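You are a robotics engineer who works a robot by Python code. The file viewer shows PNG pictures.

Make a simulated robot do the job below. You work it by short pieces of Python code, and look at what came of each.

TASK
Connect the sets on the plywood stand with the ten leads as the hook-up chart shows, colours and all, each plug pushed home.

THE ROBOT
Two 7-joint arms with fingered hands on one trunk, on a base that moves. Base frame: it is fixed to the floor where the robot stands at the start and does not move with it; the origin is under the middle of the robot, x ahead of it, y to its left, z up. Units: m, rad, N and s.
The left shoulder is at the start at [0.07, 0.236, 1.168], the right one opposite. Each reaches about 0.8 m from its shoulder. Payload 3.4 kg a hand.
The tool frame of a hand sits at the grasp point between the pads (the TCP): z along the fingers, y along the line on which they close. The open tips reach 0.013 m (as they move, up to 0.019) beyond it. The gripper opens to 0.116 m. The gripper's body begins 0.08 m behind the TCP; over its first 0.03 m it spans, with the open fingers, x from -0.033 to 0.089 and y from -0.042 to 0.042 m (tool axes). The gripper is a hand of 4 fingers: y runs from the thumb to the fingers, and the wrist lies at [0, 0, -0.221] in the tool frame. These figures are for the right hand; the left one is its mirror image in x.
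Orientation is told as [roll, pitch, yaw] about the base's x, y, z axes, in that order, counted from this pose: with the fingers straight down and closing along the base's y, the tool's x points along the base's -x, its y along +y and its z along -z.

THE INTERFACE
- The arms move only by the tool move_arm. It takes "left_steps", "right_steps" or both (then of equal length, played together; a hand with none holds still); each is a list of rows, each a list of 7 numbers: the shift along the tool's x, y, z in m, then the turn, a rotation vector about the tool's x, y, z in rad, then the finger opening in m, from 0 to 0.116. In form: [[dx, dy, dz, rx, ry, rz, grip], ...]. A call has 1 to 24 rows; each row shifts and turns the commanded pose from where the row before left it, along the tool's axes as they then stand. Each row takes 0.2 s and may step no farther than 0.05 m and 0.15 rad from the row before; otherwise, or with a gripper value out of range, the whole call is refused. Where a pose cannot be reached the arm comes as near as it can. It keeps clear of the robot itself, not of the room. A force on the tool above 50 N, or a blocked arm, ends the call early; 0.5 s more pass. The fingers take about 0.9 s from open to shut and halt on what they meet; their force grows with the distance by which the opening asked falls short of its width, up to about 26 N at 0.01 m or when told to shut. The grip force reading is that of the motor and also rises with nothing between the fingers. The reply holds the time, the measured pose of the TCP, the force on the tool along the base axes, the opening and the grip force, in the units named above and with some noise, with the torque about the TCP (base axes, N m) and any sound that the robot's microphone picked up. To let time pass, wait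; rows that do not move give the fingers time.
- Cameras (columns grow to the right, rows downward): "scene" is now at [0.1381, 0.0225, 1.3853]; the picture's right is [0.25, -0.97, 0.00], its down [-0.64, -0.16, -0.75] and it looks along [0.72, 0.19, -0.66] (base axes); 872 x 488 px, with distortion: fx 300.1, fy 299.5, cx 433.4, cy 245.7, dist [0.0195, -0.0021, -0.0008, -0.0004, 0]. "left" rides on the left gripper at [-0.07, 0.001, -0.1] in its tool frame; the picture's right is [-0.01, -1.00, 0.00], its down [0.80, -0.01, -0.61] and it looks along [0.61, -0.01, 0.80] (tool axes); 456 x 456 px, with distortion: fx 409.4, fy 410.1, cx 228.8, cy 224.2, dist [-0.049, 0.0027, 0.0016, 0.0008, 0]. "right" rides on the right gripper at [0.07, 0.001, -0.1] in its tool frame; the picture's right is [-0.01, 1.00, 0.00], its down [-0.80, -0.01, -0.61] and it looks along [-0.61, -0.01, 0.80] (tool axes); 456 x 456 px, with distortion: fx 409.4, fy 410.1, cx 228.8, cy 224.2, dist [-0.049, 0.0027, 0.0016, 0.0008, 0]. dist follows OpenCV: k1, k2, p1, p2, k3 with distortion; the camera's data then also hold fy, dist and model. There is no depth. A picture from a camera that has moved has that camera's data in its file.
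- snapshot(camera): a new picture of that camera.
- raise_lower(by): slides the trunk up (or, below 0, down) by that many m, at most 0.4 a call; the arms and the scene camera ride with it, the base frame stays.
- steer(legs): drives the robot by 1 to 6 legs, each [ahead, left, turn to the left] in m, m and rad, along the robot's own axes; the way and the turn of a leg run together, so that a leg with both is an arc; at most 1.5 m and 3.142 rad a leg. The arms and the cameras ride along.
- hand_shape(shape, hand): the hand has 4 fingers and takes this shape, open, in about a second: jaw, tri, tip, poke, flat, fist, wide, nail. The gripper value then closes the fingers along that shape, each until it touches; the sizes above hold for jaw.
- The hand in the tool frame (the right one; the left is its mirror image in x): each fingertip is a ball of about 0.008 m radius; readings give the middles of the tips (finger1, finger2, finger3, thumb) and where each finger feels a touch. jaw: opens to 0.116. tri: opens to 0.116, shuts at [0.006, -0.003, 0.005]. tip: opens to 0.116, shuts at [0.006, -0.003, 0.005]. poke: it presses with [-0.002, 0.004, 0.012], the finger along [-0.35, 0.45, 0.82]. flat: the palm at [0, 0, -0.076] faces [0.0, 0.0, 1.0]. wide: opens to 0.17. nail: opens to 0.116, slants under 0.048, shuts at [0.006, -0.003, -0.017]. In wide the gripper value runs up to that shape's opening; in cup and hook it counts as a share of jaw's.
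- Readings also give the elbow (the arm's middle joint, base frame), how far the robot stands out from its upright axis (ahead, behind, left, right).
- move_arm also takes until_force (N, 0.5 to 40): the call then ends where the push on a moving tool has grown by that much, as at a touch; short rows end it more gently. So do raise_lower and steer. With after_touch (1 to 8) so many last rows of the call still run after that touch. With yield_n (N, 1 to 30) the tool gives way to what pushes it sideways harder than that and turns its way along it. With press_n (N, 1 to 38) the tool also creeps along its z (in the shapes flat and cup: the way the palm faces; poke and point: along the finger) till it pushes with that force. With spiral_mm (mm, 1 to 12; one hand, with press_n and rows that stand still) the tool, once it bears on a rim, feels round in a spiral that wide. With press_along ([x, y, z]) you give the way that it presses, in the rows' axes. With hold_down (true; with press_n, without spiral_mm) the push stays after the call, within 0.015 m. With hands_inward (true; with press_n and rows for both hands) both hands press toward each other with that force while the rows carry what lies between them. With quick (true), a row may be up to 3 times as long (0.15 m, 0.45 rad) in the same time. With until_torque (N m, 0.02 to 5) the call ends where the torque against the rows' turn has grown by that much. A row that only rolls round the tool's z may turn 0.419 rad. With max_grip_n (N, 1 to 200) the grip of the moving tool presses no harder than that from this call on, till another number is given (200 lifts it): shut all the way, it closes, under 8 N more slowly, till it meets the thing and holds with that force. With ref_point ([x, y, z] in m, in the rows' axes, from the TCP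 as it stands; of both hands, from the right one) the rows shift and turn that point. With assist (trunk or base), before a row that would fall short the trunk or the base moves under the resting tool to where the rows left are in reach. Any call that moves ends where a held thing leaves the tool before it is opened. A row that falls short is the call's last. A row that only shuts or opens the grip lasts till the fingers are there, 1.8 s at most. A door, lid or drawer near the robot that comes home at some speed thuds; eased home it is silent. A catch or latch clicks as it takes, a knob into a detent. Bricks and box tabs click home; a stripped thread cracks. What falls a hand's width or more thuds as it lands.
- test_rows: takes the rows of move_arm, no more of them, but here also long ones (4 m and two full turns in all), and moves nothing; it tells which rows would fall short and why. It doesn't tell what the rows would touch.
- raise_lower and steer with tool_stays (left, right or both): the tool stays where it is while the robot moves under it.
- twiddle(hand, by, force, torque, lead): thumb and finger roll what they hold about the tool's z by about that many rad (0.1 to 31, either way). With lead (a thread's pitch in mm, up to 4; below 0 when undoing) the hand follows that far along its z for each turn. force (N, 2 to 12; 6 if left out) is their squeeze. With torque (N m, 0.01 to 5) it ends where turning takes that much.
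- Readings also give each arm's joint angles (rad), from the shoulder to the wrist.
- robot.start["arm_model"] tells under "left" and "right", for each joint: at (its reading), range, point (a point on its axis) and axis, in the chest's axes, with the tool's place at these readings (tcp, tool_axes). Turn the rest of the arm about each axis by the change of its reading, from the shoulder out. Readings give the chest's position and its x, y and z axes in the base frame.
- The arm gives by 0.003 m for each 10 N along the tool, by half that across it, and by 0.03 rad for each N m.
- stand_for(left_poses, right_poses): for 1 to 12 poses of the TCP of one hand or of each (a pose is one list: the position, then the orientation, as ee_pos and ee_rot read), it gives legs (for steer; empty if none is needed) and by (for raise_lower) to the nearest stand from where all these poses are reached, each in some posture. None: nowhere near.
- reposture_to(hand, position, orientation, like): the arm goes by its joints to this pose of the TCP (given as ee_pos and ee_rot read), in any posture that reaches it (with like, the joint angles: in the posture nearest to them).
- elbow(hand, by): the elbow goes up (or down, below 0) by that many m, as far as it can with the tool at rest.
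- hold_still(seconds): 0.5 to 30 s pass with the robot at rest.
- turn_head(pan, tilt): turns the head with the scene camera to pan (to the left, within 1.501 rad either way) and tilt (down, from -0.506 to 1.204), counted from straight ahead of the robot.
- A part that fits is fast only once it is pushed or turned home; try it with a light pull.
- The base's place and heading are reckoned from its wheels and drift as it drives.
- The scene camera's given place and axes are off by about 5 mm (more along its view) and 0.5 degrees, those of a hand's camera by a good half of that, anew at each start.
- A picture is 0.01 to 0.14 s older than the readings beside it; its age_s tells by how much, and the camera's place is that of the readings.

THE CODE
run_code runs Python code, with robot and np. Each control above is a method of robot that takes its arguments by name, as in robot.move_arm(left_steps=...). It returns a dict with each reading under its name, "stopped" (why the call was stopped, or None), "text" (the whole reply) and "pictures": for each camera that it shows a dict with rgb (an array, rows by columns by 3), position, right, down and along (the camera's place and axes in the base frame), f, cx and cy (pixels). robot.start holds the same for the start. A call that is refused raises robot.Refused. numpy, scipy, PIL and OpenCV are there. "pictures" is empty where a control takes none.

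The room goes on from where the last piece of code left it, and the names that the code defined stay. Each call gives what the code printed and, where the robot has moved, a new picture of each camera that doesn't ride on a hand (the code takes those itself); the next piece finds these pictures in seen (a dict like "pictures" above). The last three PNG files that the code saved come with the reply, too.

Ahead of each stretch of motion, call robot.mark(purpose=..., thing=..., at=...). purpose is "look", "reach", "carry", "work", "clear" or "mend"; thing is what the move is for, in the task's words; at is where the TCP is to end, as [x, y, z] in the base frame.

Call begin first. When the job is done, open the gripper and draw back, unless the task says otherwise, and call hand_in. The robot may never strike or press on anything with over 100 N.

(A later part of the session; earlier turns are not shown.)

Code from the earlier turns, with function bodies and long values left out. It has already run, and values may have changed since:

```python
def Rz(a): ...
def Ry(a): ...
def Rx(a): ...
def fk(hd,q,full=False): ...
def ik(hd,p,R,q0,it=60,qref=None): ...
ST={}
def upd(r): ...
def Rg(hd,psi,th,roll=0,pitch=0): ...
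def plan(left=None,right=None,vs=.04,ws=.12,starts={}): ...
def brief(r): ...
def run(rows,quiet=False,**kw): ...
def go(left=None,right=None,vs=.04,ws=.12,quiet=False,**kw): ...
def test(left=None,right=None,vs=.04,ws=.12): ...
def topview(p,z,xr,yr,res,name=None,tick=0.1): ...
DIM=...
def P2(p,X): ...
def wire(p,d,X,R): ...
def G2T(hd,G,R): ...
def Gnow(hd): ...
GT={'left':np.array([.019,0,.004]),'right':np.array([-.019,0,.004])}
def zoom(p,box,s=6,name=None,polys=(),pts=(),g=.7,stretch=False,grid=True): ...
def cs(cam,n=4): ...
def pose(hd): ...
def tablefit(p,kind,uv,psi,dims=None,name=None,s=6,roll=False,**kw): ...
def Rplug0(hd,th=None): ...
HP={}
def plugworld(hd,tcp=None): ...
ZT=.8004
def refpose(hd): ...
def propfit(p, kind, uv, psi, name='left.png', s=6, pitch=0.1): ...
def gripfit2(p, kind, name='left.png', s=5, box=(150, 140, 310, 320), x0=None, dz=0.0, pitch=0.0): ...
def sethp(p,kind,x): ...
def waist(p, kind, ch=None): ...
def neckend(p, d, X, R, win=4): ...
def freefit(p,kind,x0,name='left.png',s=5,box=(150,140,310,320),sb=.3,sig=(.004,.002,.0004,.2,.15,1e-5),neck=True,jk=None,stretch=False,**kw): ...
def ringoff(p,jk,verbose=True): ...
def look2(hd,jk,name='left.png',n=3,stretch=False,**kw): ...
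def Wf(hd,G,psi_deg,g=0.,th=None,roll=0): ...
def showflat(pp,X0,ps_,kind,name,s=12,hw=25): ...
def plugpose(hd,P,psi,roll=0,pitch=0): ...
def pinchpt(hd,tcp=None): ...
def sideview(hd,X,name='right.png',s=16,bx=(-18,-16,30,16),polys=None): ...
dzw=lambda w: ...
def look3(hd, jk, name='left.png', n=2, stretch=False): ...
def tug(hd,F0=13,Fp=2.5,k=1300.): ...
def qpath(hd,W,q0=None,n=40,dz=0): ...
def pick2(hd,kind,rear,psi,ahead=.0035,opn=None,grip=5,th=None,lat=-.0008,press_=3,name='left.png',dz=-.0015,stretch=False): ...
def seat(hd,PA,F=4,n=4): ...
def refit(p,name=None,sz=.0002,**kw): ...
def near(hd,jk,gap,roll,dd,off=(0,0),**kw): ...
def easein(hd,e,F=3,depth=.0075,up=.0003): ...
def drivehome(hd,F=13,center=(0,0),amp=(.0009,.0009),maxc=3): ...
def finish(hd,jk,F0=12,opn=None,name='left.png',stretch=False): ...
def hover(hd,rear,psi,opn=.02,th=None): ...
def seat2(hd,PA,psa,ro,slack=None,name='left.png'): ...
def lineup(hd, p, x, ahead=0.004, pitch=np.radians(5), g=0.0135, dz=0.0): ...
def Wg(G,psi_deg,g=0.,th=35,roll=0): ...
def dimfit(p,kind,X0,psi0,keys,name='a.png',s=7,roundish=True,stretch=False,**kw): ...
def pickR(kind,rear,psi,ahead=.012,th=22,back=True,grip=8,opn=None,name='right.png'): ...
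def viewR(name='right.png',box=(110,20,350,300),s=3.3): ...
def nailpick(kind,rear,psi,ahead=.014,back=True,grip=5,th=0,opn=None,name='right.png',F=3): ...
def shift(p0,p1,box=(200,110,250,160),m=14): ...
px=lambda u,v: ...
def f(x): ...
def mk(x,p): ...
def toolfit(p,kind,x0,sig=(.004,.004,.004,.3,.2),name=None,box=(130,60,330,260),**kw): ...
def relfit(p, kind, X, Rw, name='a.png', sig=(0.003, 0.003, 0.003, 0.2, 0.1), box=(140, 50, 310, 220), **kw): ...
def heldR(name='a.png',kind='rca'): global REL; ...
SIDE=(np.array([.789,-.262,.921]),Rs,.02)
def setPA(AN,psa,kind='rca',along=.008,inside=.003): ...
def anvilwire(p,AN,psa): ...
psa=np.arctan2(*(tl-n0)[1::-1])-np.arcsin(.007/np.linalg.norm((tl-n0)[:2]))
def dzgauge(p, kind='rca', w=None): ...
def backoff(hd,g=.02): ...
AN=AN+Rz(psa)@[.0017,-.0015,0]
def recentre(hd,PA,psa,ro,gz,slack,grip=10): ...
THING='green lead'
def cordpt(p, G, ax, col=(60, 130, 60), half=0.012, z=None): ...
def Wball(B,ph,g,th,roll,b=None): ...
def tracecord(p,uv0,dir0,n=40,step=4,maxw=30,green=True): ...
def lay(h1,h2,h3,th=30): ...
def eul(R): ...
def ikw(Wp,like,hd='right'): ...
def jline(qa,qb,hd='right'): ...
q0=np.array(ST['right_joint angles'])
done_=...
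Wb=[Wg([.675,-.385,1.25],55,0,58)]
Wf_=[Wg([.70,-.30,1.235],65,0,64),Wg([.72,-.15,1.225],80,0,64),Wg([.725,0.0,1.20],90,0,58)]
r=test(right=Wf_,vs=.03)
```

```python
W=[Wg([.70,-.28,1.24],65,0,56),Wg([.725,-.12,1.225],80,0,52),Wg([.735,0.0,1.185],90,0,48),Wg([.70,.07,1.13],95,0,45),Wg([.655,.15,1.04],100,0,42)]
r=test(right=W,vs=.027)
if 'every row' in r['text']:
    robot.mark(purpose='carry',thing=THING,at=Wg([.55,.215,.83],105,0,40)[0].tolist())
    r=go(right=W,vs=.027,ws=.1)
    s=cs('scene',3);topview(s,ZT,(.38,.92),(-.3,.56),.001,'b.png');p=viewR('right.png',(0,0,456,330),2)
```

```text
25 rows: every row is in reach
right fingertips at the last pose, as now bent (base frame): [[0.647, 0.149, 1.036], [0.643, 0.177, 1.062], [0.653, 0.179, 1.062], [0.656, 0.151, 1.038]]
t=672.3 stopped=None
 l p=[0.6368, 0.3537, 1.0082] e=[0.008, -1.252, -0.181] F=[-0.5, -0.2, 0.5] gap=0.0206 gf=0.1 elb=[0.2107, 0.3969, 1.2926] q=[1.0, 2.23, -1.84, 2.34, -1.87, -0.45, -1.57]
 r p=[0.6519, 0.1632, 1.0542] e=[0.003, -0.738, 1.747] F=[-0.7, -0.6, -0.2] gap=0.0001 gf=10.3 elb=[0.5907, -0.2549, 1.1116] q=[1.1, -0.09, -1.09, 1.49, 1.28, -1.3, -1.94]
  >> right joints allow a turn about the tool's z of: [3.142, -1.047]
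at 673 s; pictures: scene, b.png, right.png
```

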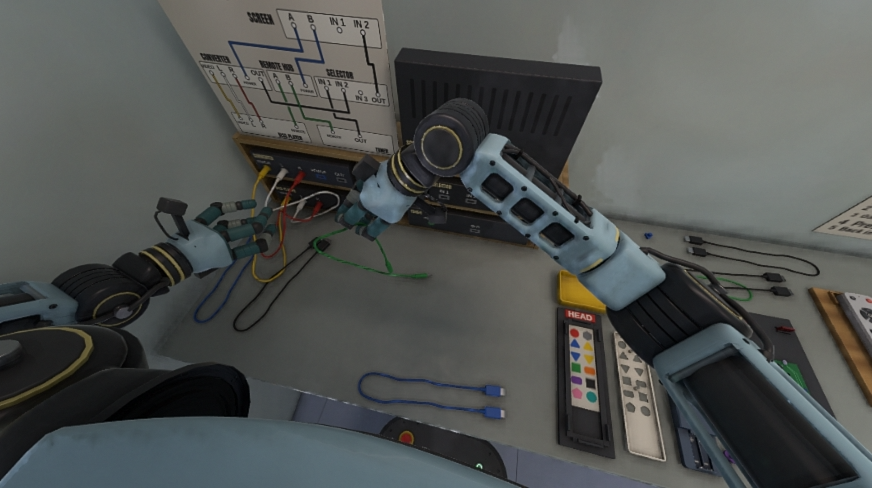

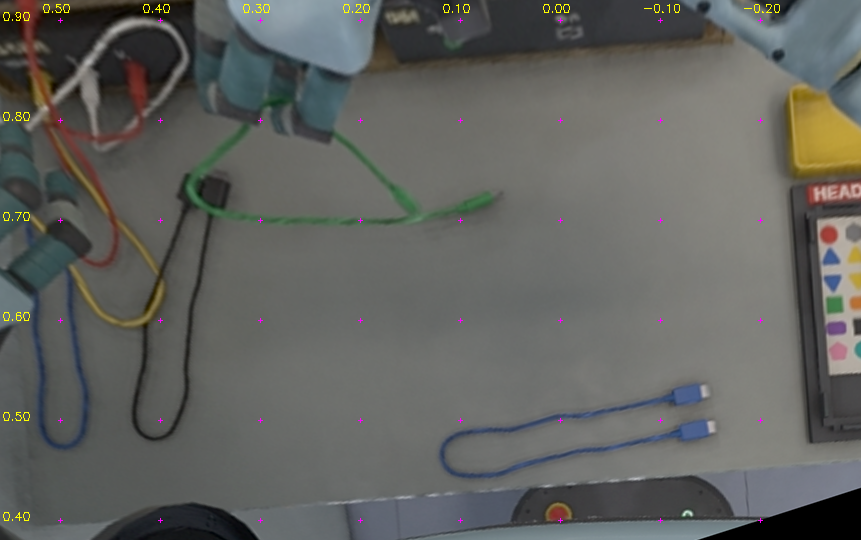

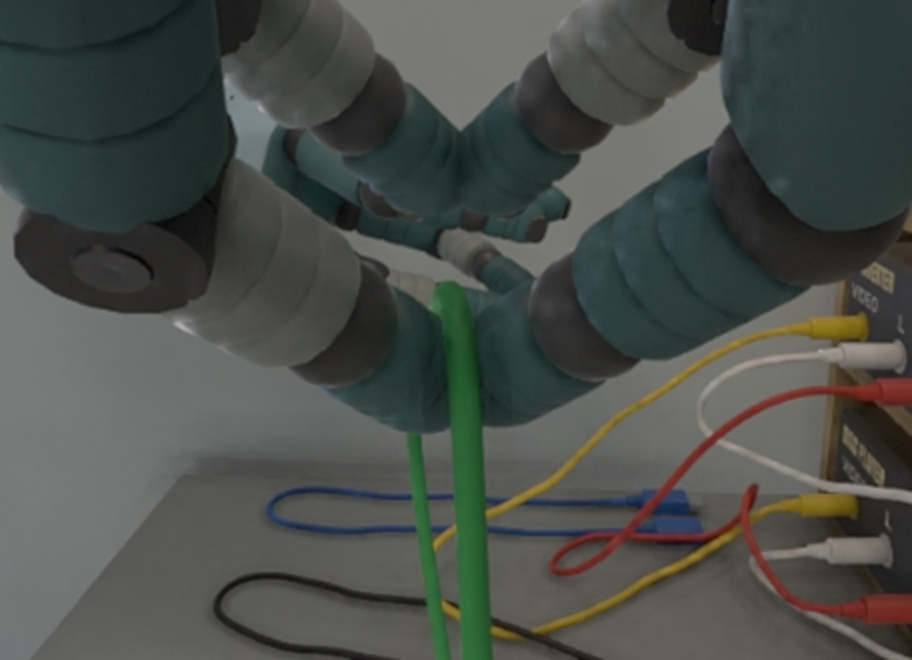

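```python
W=[Wg([.615,.145,.975],105,0,40),Wg([.60,.16,.925],108,0,40),Wg([.575,.21,.865],110,0,40),Wg([.565,.235,.822],110,0,40)]
r=test(right=W,vs=.02)
if 'every row' in r['text']:
    r=go(right=W,vs=.02,ws=.1,quiet=True);print(r['stopped'])
    robot.mark(purpose='clear',thing=THING,at=SIDE[0].tolist())
    r=run({'right':[[0,0,0,0,0,0,.03]]},quiet=True)
    p=viewR('right.png',(0,0,456,330),2)
```

```text
15 rows: right hand would fall short: row 14, 15 (row 14: the arm would meet the robot's body; short by 0.009 m and 0.0 rad; the last pose is in reach with the trunk moved by -0.05 m; with assist the robot looks for a place from which the rows are in reach)
right fingertips at the last pose, as now bent (base frame): [[0.559, 0.23, 0.819], [0.55, 0.257, 0.843], [0.559, 0.261, 0.843], [0.568, 0.233, 0.82]]
at 673 s; pictures: scene
```

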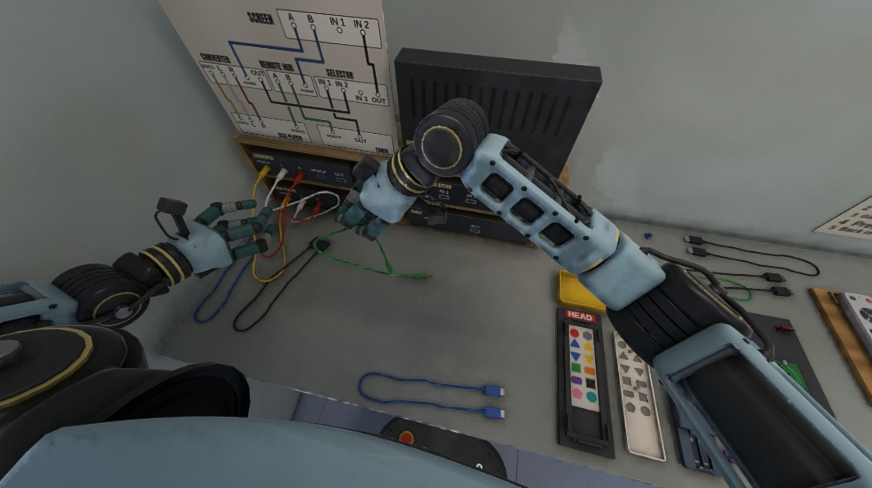

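```python
W=[Wg([.62,.125,.975],105,0,40),Wg([.605,.135,.925],108,0,40),Wg([.585,.18,.865],110,0,42),Wg([.575,.205,.822],110,0,42)]
r=test(right=W,vs=.02)
if 'every row' in r['text']:
    r=go(right=W,vs=.02,ws=.1,quiet=True);print(r['stopped'])
    robot.mark(purpose='clear',thing=THING,at=SIDE[0].tolist())
    r=run({'right':[[0,0,0,0,0,0,.03]]},quiet=True)
    p=viewR('right.png',(0,0,456,330),2)
```

```text
14 rows: every row is in reach
right fingertips at the last pose, as now bent (base frame): [[0.569, 0.2, 0.819], [0.56, 0.227, 0.844], [0.569, 0.23, 0.844], [0.578, 0.203, 0.82]]
None
at 678 s; pictures: scene, right.png
```

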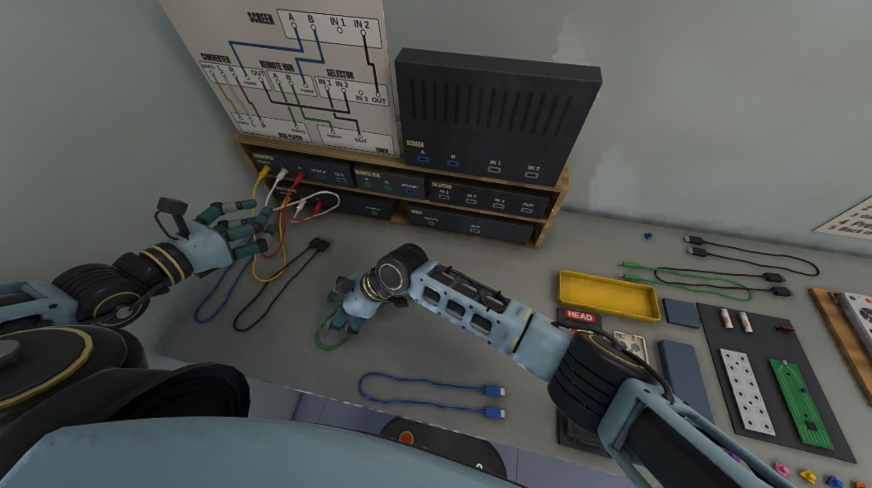

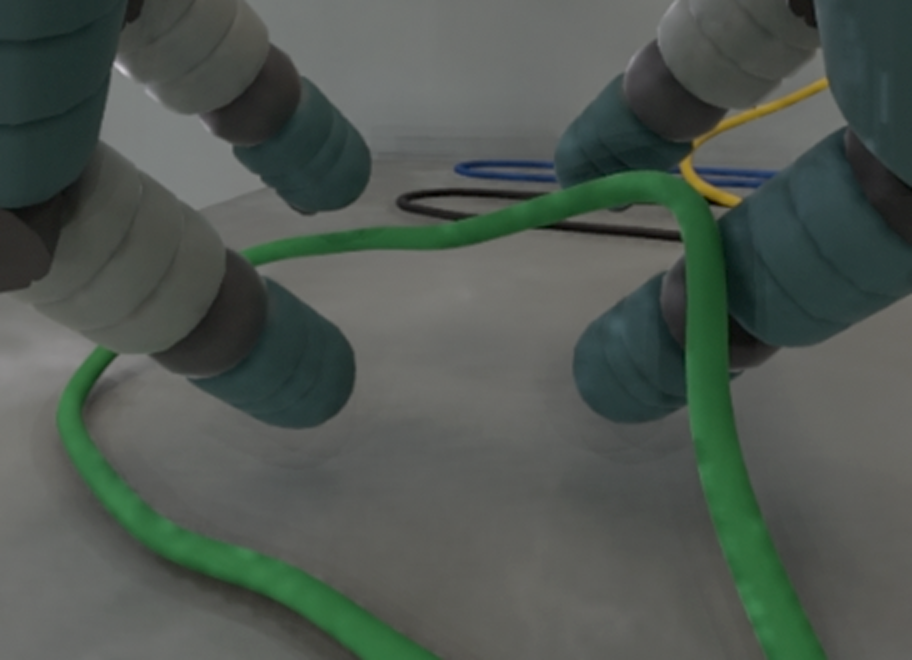

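```python
G=Gnow('right')
r=go(right=[Wg(G+[.003,0,.002],110,.075,36),Wg(G+[.012,-.008,.022],110,.09,30,roll=8)],vs=.01,ws=.08,quiet=True)
p=viewR('right.png',(0,0,456,330),2)
```

```text
at 680 s; pictures: scene, right.png
```

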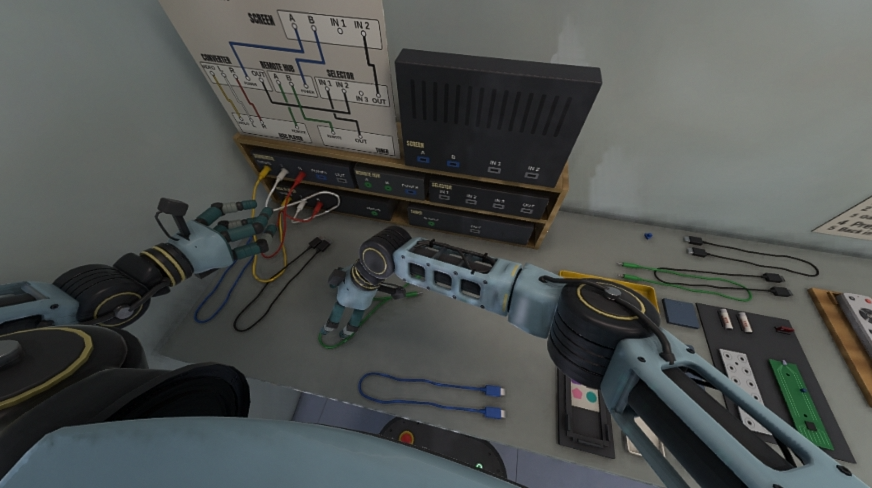

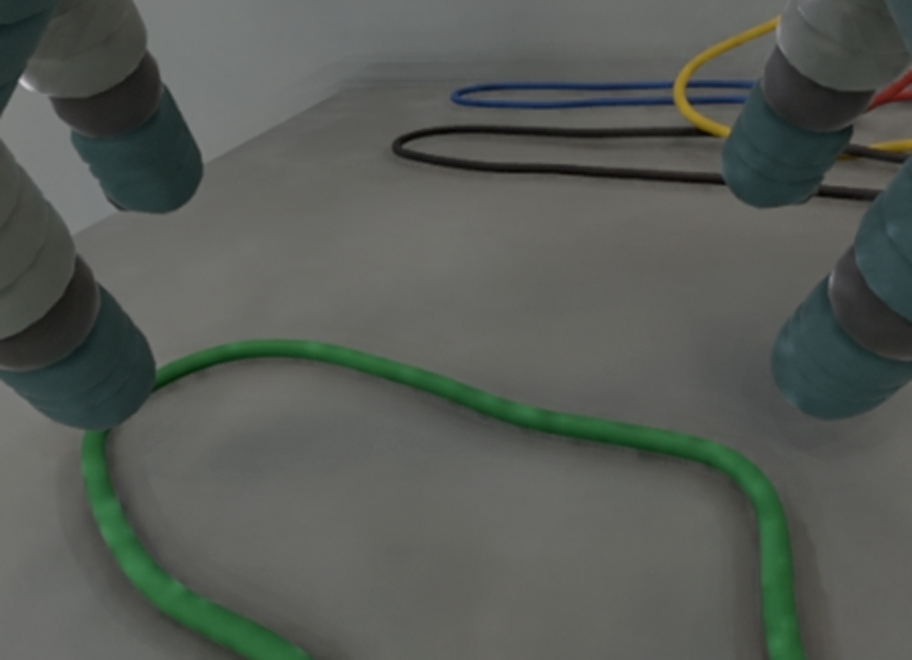

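```python
SIDE2=(np.array([.775,-.14,.915]),Rg('right',np.radians(98),np.radians(30)),.05)
o,R=pose('right');W=[(o+[.02,-.04,.045],R,.08),(o+[.12,-.2,.08],SIDE2[1],.05),SIDE2]
r=test(right=W);robot.mark(purpose='clear',thing=THING,at=SIDE2[0].tolist())
r=go(right=W,vs=.04)
s=cs('scene',10);topview(s,ZT+.004,(.48,.80),(-.02,.40),.0005,'b.png',tick=.05)
```

```text
12 rows: every row is in reach
right fingertips at the last pose, as now bent (base frame): [[0.726, -0.162, 0.9], [0.721, -0.129, 0.919], [0.822, -0.115, 0.919], [0.827, -0.146, 0.9]]
t=683.4 stopped=None
 l p=[0.6367, 0.3537, 1.0081] e=[0.008, -1.252, -0.18] F=[-0.7, -0.7, -0.1] gap=0.0206 gf=0.2 elb=[0.2139, 0.3966, 1.2956] q=[0.99, 2.23, -1.84, 2.34, -1.87, -0.45, -1.56]
 r p=[0.7739, -0.1411, 0.9154] e=[0.0, -0.522, 1.715] F=[-0.8, -0.6, -0.3] gap=0.0500 gf=0.1 elb=[0.5686, -0.4555, 1.1527] q=[1.26, 0.67, -1.48, 1.5, 1.77, -1.13, -2.57]
  >> right joints allow a turn about the tool's z of: [6.109, -0.349]
at 683 s; pictures: scene, b.png
```

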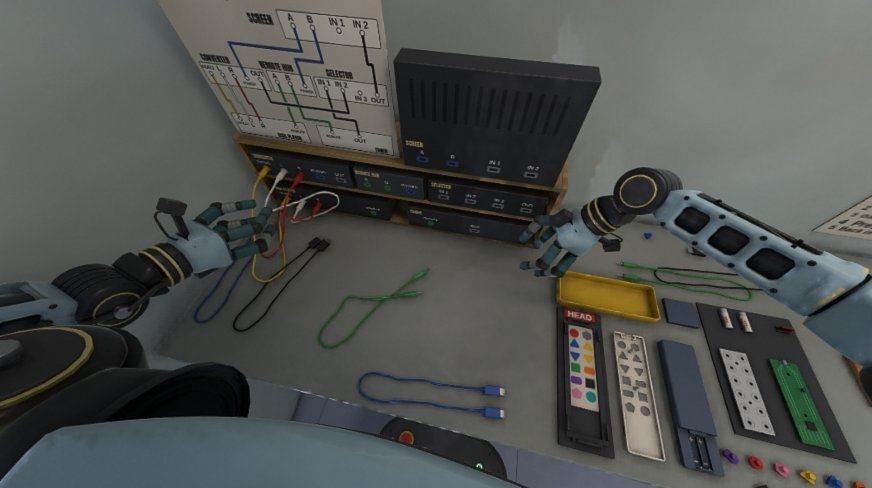

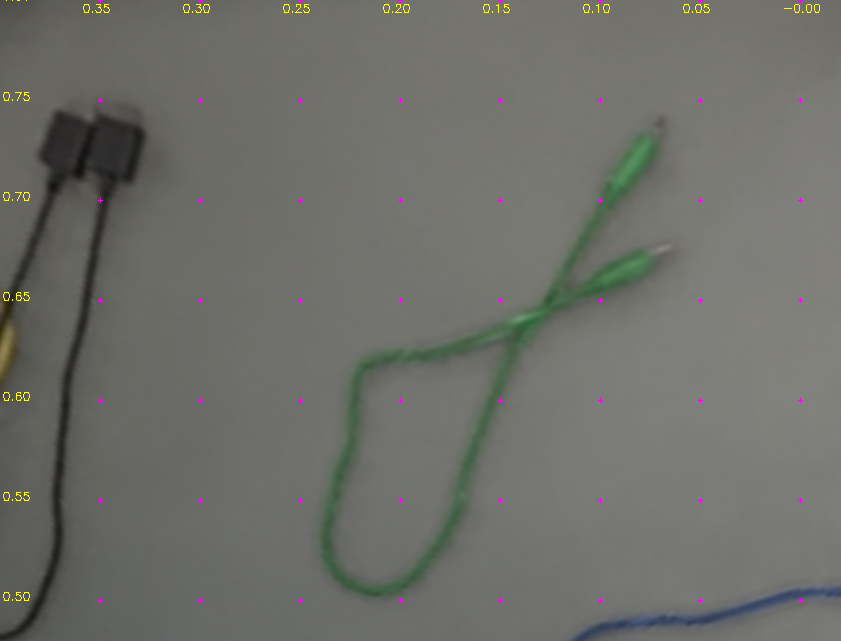

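```python
hd='left';kind='green'
XS,pS=tablefit(s,'green',P2(s,[.661,.099,ZT+.005])[0],np.radians(-68),wins=(2,1.5,1.5))
XL,pL=tablefit(s,'green',P2(s,[.708,.091,ZT+.005])[0],np.radians(-33),wins=(2,1.5,1.5))
Wh=hover(hd,XS,pS,opn=.018,th=np.radians(74))
W=[Wf(hd,[.645,.22,.92],-40,.018),Wh]
r=test(left=W);robot.mark(purpose='reach',thing=THING,at=Wh[0].tolist())
r=go(left=W,vs=.035)
p=cs('left',6);c=P2(p,XS)[0];X1,p1=tablefit(p,'green',c,pS,wins=(12,9,7,5,3,2,1.5))
d_,X1b,p1b=dimfit(p,'green',X1,p1,['L','R','r0','r1','Lr','Lp','rp'],name='left.png')
```

```text
edges 18 med 0.28 outl 0.00 bias 0.38; green rear [0.6598 0.0979 0.8052] psi -65.6
edges 21 med 0.27 outl 0.19 bias 0.27; green rear [0.7079 0.0909 0.8052] psi -33.7
17 rows: every row is in reach
left fingertips at the last pose, as now bent (base frame): [[0.688, 0.079, 0.83], [0.672, 0.113, 0.83], [0.638, 0.098, 0.829], [0.655, 0.064, 0.83]]
t=687.3 stopped=None
 l p=[0.6622, 0.0908, 0.8333] e=[-0.004, -0.018, -1.145] F=[0.0, 0.1, 0.3] gap=0.0183 gf=0.0 elb=[0.4825, 0.3429, 1.0688] q=[0.69, 0.8, -1.12, 1.98, -2.18, 1.56, -1.69]
 r p=[0.7743, -0.1415, 0.9154] e=[0.001, -0.526, 1.71] F=[0.6, 0.7, -0.8] gap=0.0500 gf=0.1 elb=[0.566, -0.4567, 1.1555] q=[1.25, 0.67, -1.48, 1.51, 1.77, -1.12, -2.57]
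  >> left joints allow a turn about the tool's z of: [1.396, -5.236]
edges 125 med 0.29 outl 0.04 bias 0.33; green rear [0.6574 0.0995 0.8052] psi -61.2
edges 188 med 0.21 outl 0.03 bias -0.03; [0.6568 0.101  0.8054] -61.78430604698359 {'L': np.float64(28.7), 'R': np.float64(5.04), 'r0': np.float64(3.65), 'r1': np.float64(2.62), 'Lr': np.float64(9.49), 'rp': np.float64(0.44), 'Lp': np.float64(12.98)}
at 687 s; pictures: scene, left.png
```

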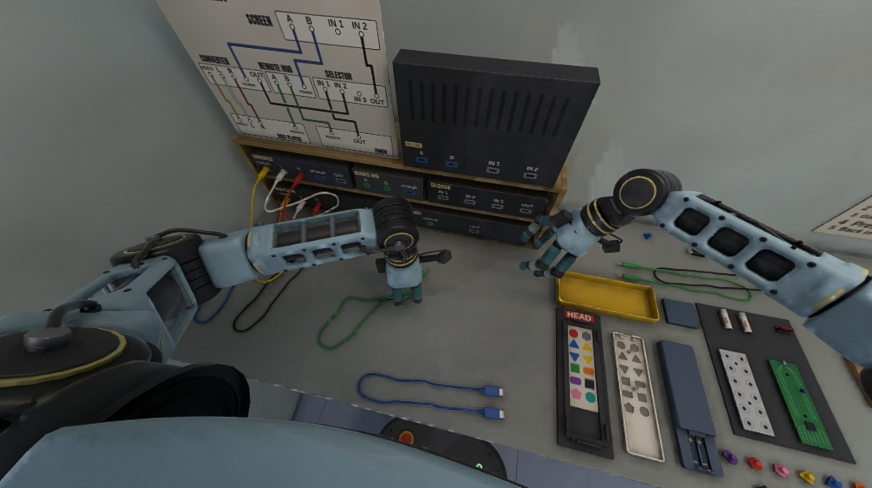

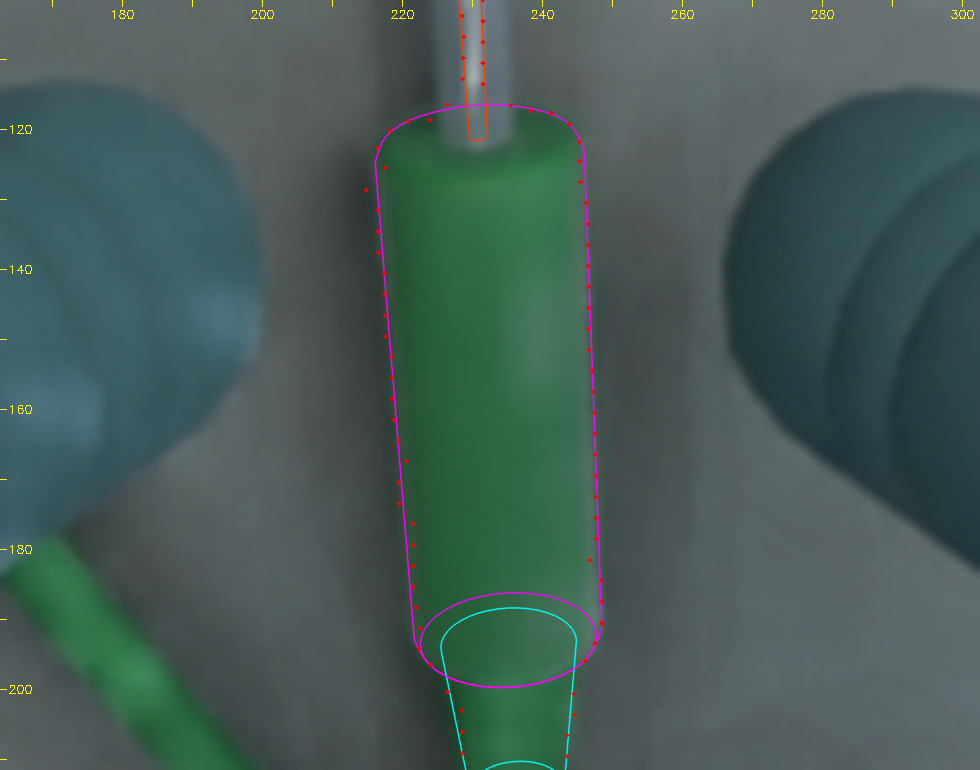

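```python
DIM['green'].update(L=.028,R=.0049,r0=.0037,r1=.0026,Lr=.0095,Lp=.014,rp=.00175)
zoom(p,(190,60,280,230),5,'a.png',wire(p,DIM['green'],*[(lambda t:(t[0],Rz(t[1])))(tablefit(p,'green',P2(p,X1b)[0],p1b))][0]))
X1,p1=tablefit(p,'green',P2(p,X1b)[0],p1b)
Wh=hover(hd,X1,p1,opn=.017,th=74);r=test(left=[Wh])
if 'every row' in r['text']:
    robot.mark(purpose='reach',thing=THING,at=Wh[0].tolist())
    r=go(left=[Wh],vs=.035,ws=.13)
    p=cs('left',4);X1,p1=tablefit(p,'green',P2(p,X1)[0],p1,name='left.png',wins=(9,7,5,3,2,1.5))
```

```text
edges 130 med 0.24 outl 0.03 bias 0.22; green rear [0.6569 0.1004 0.8053] psi -61.3
edges 130 med 0.24 outl 0.03 bias 0.22; green rear [0.6569 0.1004 0.8053] psi -61.3
12 rows: left hand would fall short: row 11, 12 (row 11: joint 7 at its end (1 is at the shoulder); short by 0.002 m and 0.07 rad; another posture of the arm reaches the last pose; with assist the robot looks for a place from which the rows are in reach)
left fingertips at the last pose, as now bent (base frame): [[0.673, 0.105, 0.868], [0.668, 0.115, 0.831], [0.638, 0.099, 0.831], [0.643, 0.089, 0.867]]
at 687 s; pictures: scene, a.png
```

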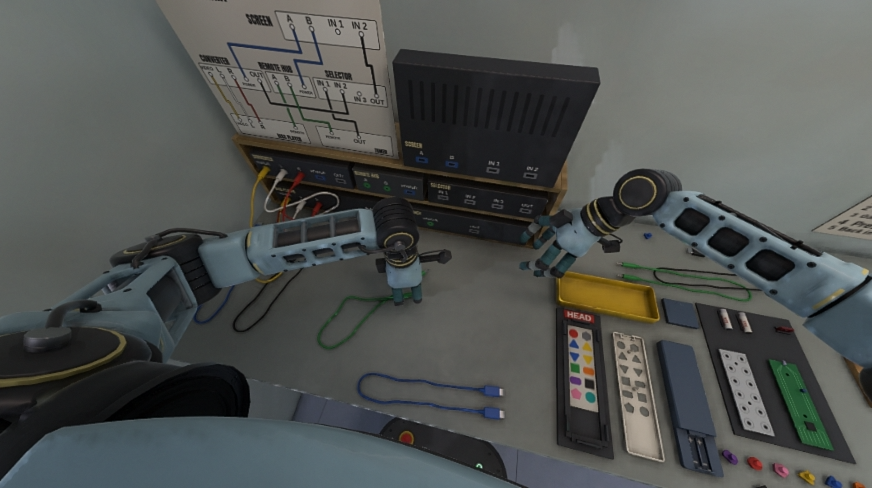

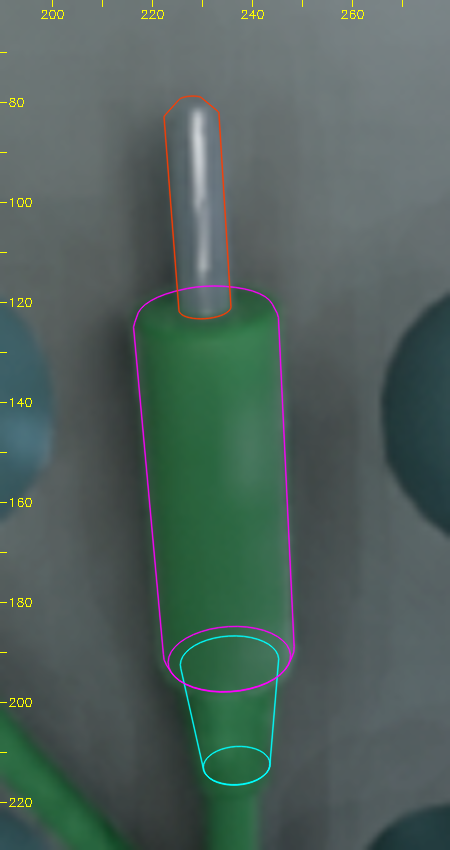

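```python
def jway(hd,Wp,like,n=6,lift=0.):
    c=np.array(ST['chest position']);A=np.array(ST['chest axes']).T;q0=np.array(ST[hd+'_joint angles']);q1,e=ikw(Wp,like,hd)
    o,R=pose(hd);p0,R0_=fk(hd,q0);d0=o-(c+A@p0);out=[]
    for u in np.linspace(0,1,n+1)[1:-1]:
        p_,R_=fk(hd,q0+(q1-q0)*u);out.append((c+A@p_+d0*(1-u)+[0,0,lift*np.sin(np.pi*u)],A@R_,Wp[2]))
    print('q1',np.round(q1,2),'%.4f'%e,[np.round(w[0]+w[1]@GT[hd],3).tolist() for w in out]);return out+[Wp]
W=jway(hd,Wh,[.8,1.2,-2.0,1.8,-2.45,-.65,-1.55]);r=test(left=W,vs=.03,ws=.12);qpath(hd,W)
```

```text
q1 [ 0.95  1.29 -1.98  1.83 -2.51 -0.61 -1.36] 0.0001 [[0.683, 0.093, 0.8], [0.702, 0.085, 0.783], [0.71, 0.083, 0.778], [0.705, 0.085, 0.784], [0.686, 0.093, 0.802]]
12 rows: every row is in reach
left fingertips at the last pose, as now bent (base frame): [[0.673, 0.105, 0.868], [0.668, 0.115, 0.831], [0.638, 0.099, 0.831], [0.643, 0.089, 0.868]]
[0.66 0.09 0.83] [ 0.7   0.79 -1.12  1.96 -2.18  1.56 -1.69] 0.0000 [0.48 0.34 1.07]
[0.71 0.07 0.79] [ 0.5   0.89 -1.07  1.92 -2.33  0.99 -1.72] 0.0000 [0.44 0.36 1.06]
[0.71 0.08 0.8 ] [ 0.39  1.1  -1.14  1.87 -1.87  0.25 -2.17] 0.0001 [0.41 0.4  1.09]
[0.65 0.11 0.85] [-0.54  0.38  0.12  1.87 -1.43  1.07 -3.  ] 0.0805 [0.23 0.27 0.99]
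at 687 s; pictures: scene
```

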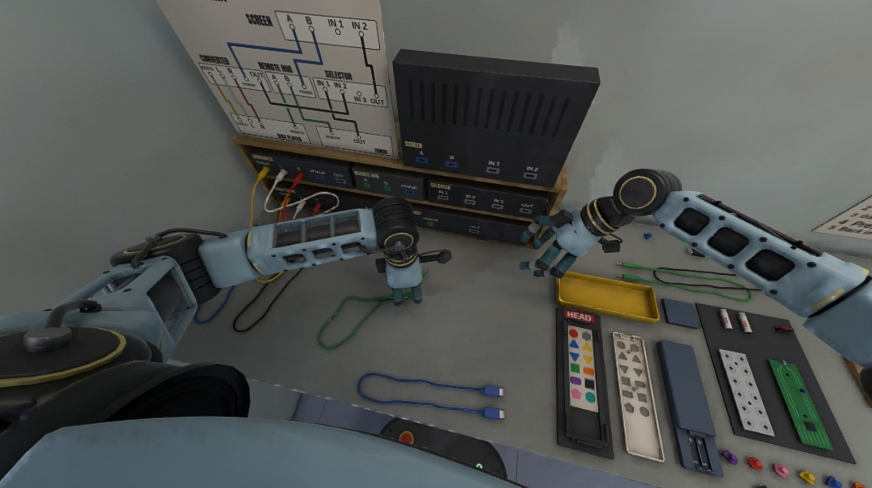

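```python
def simq(hd,W,vs=.04,ws=.12):
    rows,SS=plan(**{hd:W},vs=vs,ws=ws);q=np.array(ST[hd+'_joint angles']);c=np.array(ST['chest position']);A=np.array(ST['chest axes']).T;Q=[];E=[]
    for (p_,R_,g) in SS[hd]:
        q,e=ik(hd,A.T@(p_-c),A.T@R_,q);Q.append(q);E.append(e)
    return np.array(Q),max(E)
Gh=Wh[0]+Wh[1]@GT[hd]
import io,contextlib
for h in(-30,-35,-40,-45,-50,-55):
    W=[Wf(hd,Gh+[0,.01,.018],(h-65)/2,.017,25),Wf(hd,Gh+[0,.015,.025],h,.017,52),Wf(hd,Gh+[0,.01,.015],h-5,.017,68),Wh]
    Q,e=simq(hd,W,.03,.12)
    with contextlib.redirect_stdout(io.StringIO()): r=test(left=W,vs=.03,ws=.12)
    print(h,np.round(Q[-1],2),'%.4f'%e,'max step %.2f'%np.abs(np.diff(Q,axis=0)).max(),r['text'][:40])
```

```text
-30 [ 0.33  1.3  -1.27  1.83 -2.86 -0.54 -1.1 ] 0.0002 max step 0.44 every row is in reach
left fingertips at
-35 [ 0.33  1.3  -1.27  1.83 -2.86 -0.54 -1.1 ] 0.0002 max step 0.40 every row is in reach
left fingertips at
-40 [ 0.33  1.3  -1.27  1.83 -2.86 -0.54 -1.1 ] 0.0001 max step 0.40 every row is in reach
left fingertips at
-45 [ 0.33  1.3  -1.27  1.83 -2.86 -0.54 -1.1 ] 0.0001 max step 0.40 every row is in reach
left fingertips at
-50 [ 0.64  1.31 -1.62  1.83 -2.69 -0.57 -1.23] 0.0002 max step 0.53 every row is in reach
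left fingertips at
-55 [-0.49  0.16  0.29  1.87 -1.65  1.27 -3.  ] 0.0778 max step 0.85 left hand would fall short: row 12 (row
at 687 s; pictures: scene
```

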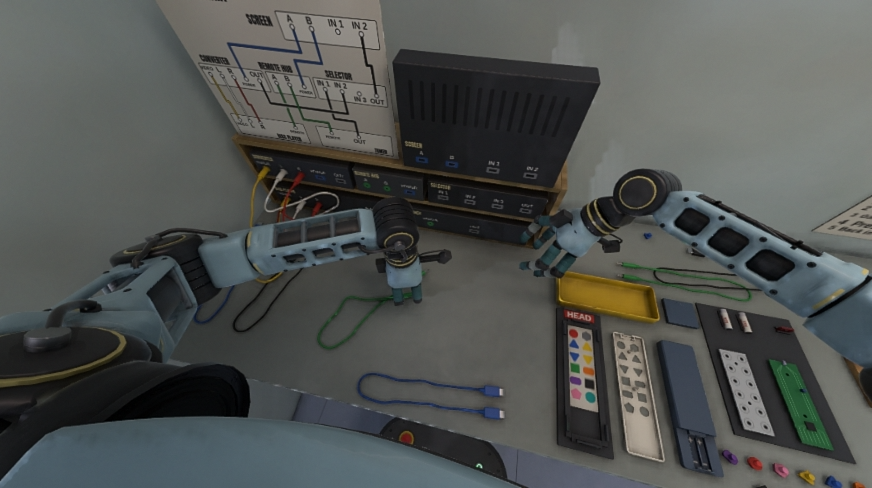

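```python
h=-44;W=[Wf(hd,Gh+[0,.01,.018],(h-65)/2,.017,25),Wf(hd,Gh+[0,.015,.025],h,.017,52),Wf(hd,Gh+[0,.01,.015],h-5,.017,68),Wh]
robot.mark(purpose='reach',thing=THING,at=Wh[0].tolist())
r=go(left=W,vs=.03,ws=.12)
p=cs('left',4);X1,p1=tablefit(p,'green',P2(p,X1)[0],p1,name='left.png',wins=(9,7,5,3,2,1.5))
```

```text
t=691.6 stopped=None
 l p=[0.6535, 0.1048, 0.8527] e=[0.002, -1.295, -1.071] F=[0.5, 0.3, 0.0] gap=0.0170 gf=0.0 elb=[0.3787, 0.4204, 1.13] q=[0.28, 1.31, -1.21, 1.86, -2.88, -0.53, -1.1]
 r p=[0.7744, -0.141, 0.9154] e=[0.002, -0.526, 1.71] F=[0.1, -0.6, -0.1] gap=0.0500 gf=0.0 elb=[0.5649, -0.4563, 1.1518] q=[1.26, 0.67, -1.48, 1.51, 1.77, -1.13, -2.56]
  >> left joints allow a turn about the tool's z of: [1.745, -4.363]
edges 117 med 0.19 outl 0.05 bias -0.37; green rear [0.6566 0.0994 0.8053] psi -61.1
at 692 s; pictures: scene, left.png
```

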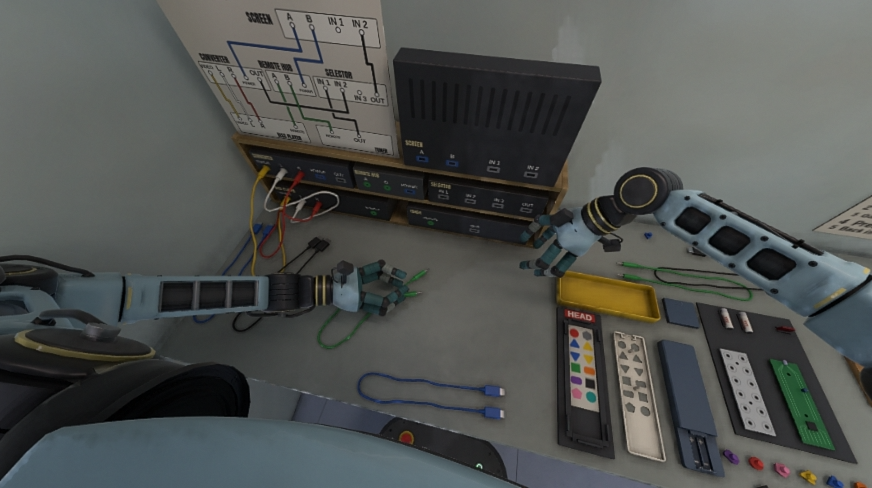

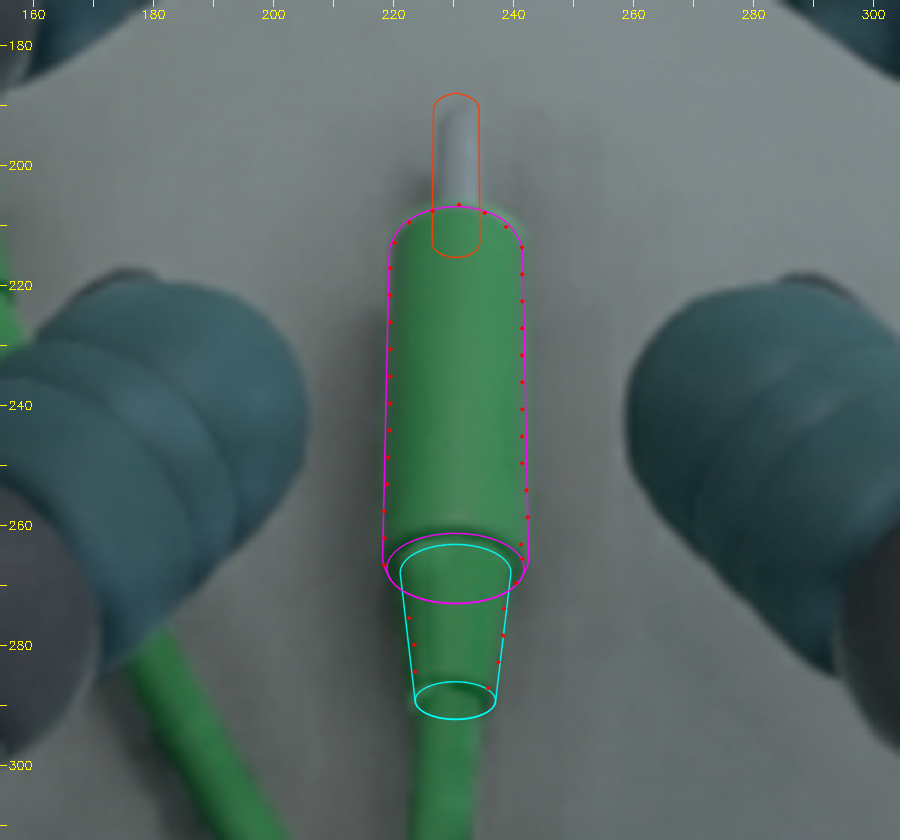

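```python
p=pick2(hd,'green',X1,p1,ahead=.005,th=np.radians(70),press_=4,grip=4,opn=.0145,dz=-.003)
dz=dzgauge(p,'green')
```

```text
off [-1.6 -0.6  0. ] G [0.6581 0.0953 0.8083] [1.9, 0.4, 5.5] [None, [0.0206, 0.0107, 0.0096], [0.0203, -0.0041, 0.0061], None] [[-0.0193, 0.0075, 0.0054], [0.0193, 0.0117, 0.0055], [0.0189, -0.0089, 0.0062], [-0.0181, -0.0037, 0.0064]] 695.4
neck 0.5 -0.139; edges 112 med 0.42 outl 0.07 bias 0.13; left green ahead,left,dz mm [ 4.03  1.65 -2.78] ypr [-2.2 -0.5 -0. ]
waist 20.1 half-gap 10.30 -> dz 0.3 touch [None, [0.0206, 0.0107, 0.0096], [0.0203, -0.0041, 0.0061], None]
at 696 s; pictures: scene, left.png
```

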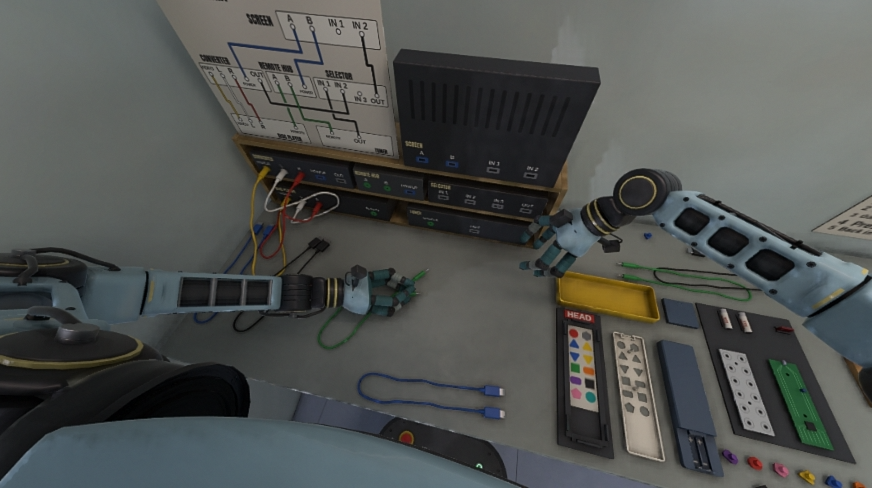

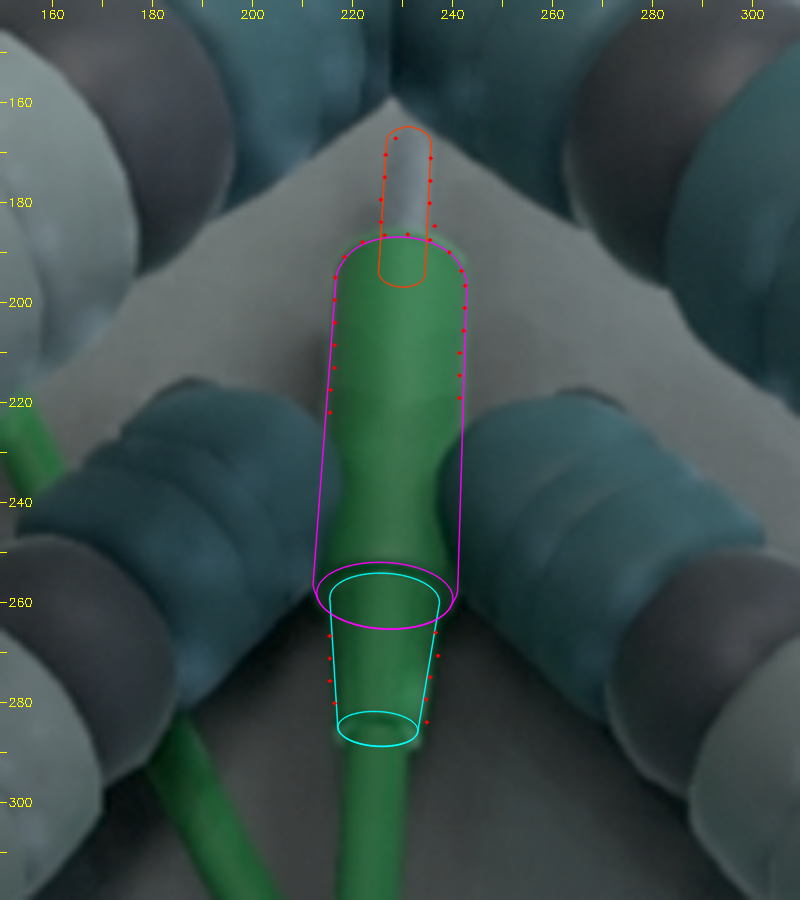

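```python
ro=np.radians(14);PA=setPA(AN,psa,'green',along=.009,inside=.003)
HP[hd]['f'][1]=.0005;HP[hd]['f'][3]=-.015;sethp(p,'green',HP[hd]['f'])
P0=pinchpt(hd);T1,R1=plugpose(hd,PA+[0,0,.004],psa,ro)
W=[(pose(hd)[0]+[0,.002,.010],pose(hd)[1],0.),plugpose(hd,[.68,.21,.823],np.radians(-38),ro/2)+(0.,),plugpose(hd,PA+[-.006,-.02,.010],psa-.05,ro)+(0.,),(T1,R1,0.)]
r=test(left=W,vs=.03,ws=.12)
robot.mark(purpose='carry',thing=THING,at=T1.tolist())
r=go(left=W,vs=.03,ws=.12,quiet=True);print(Gnow(hd),r.get('left_touch'),r['left_wrist_force'])
p=cs(hd,4);dzgauge(p,'green');x=refit(p,usepin=True,sb=.4,sz=.0006)
zoom(p,(130,140,330,340),4.5,'left.png',wire(p,DIM['hdmi'],AN*[1,1,0]+[0,0,ZT+.0052],Rz(psa))+wire(p,DIM['green'],*plugworld(hd,p['tcp'])[:2]),stretch=True)
```

```text
10 rows: every row is in reach
left fingertips at the last pose, as now bent (base frame): [[0.73, 0.33, 0.855], [0.722, 0.346, 0.822], [0.716, 0.327, 0.817], [0.728, 0.32, 0.853]]
[0.7176 0.3333 0.8186] [None, [0.0195, 0.0052, 0.0067], [0.0205, -0.0038, 0.0056], None] [0.6, 0.6, -0.3]
waist 17.8 half-gap 10.05 -> dz -0.3 touch [None, [0.0195, 0.0052, 0.0067], [0.0205, -0.0038, 0.0056], None]
neck -2.125 -0.234; edges 107 med 0.36 outl 0.12 bias -0.16; left green ahead,left,dz mm [ 4.34  0.98 -2.66] ypr [-0.2 -2.   0. ]
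at 704 s; pictures: scene, left.png
```

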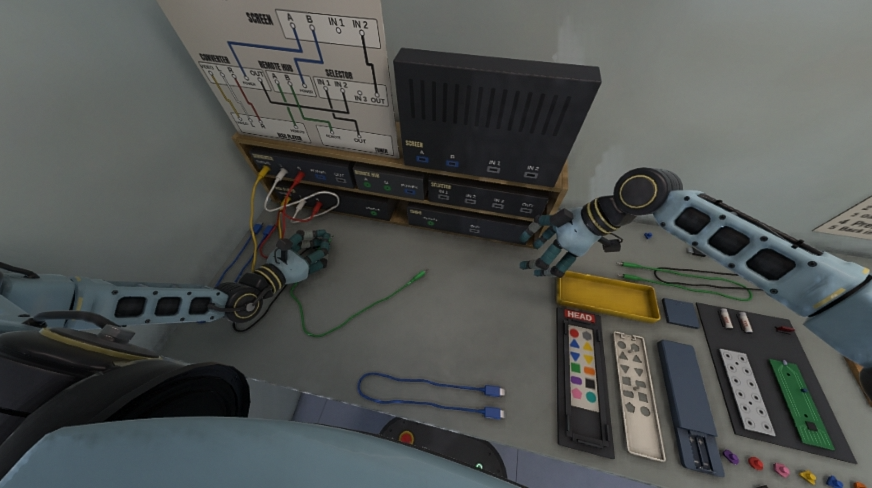

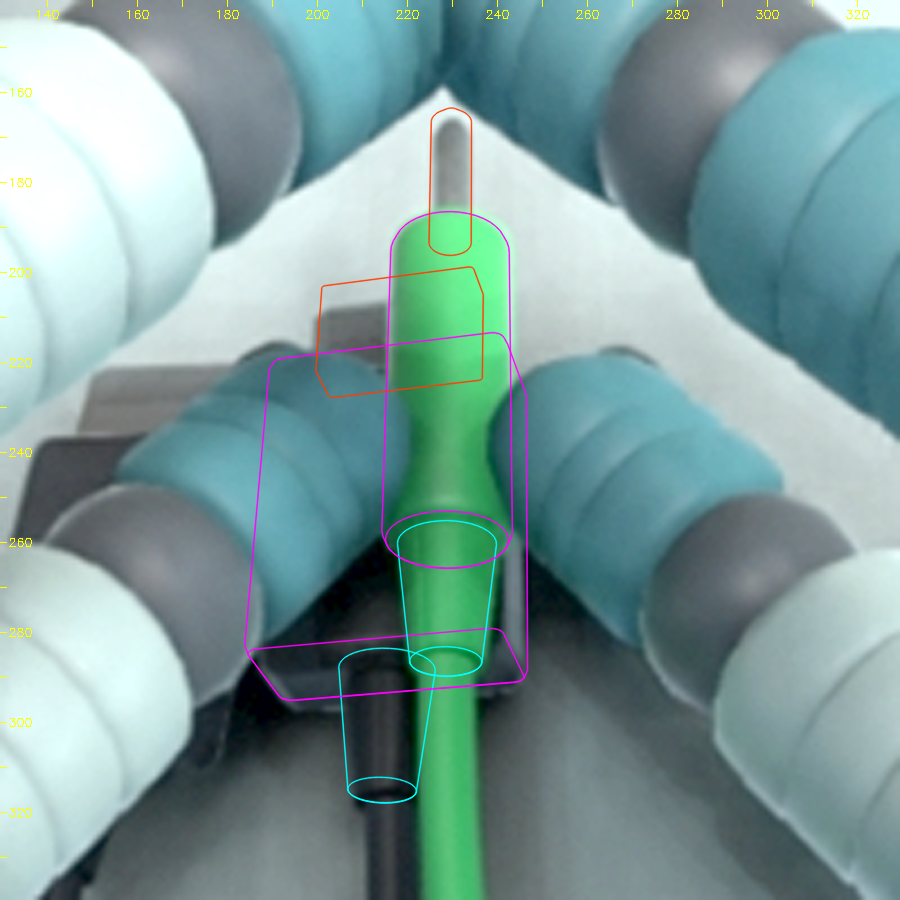

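```python
P=pinchpt(hd);print(P)
def Wflat(hd,G,psi,ro,pitch,g):
    R=Rz(psi)@Rx(ro)@Ry(-pitch)@Rplug0(hd).T;return (G2T(hd,G,R),R,g)
robot.mark(purpose='work',thing=THING,at=pose(hd)[0].tolist())
Gt=P*[1,1,0]+[0,0,.8162]+Rz(psa)@[.0003,-.0005,0]
r=run({hd:[[0,0,0,0,0,0,.0088]]},quiet=True)
r=go(left=[Wflat(hd,Gt,psa,ro,np.radians(4),.0088)],vs=.004,ws=.04,quiet=True);print(Gnow(hd),r['left_wrist_force'],r.get('left_touch'))
p=cs(hd,5);x=freefit(p,'green',[.0045,0,.8160-Gnow(hd)[2],0,.03],sig=(.003,.002,.0004,.1,.15),sb=.4,usepin=True)
sethp(p,'green',x);B=sideview(hd,Gnow(hd),bx=(-30,-20,22,14),s=11)
```

```text
[0.7181 0.3347 0.8161]
[0.7175 0.3347 0.816 ] [0.2, -0.8, 0.1] None
neck -2.25 -0.105; edges 64 med 0.50 outl 0.11 bias 0.68; left green ahead,left,dz mm [ 6.65 -0.13  0.06] ypr [ 9.6  9.2 -0. ]
at 708 s; pictures: scene, left.png, right.png
```

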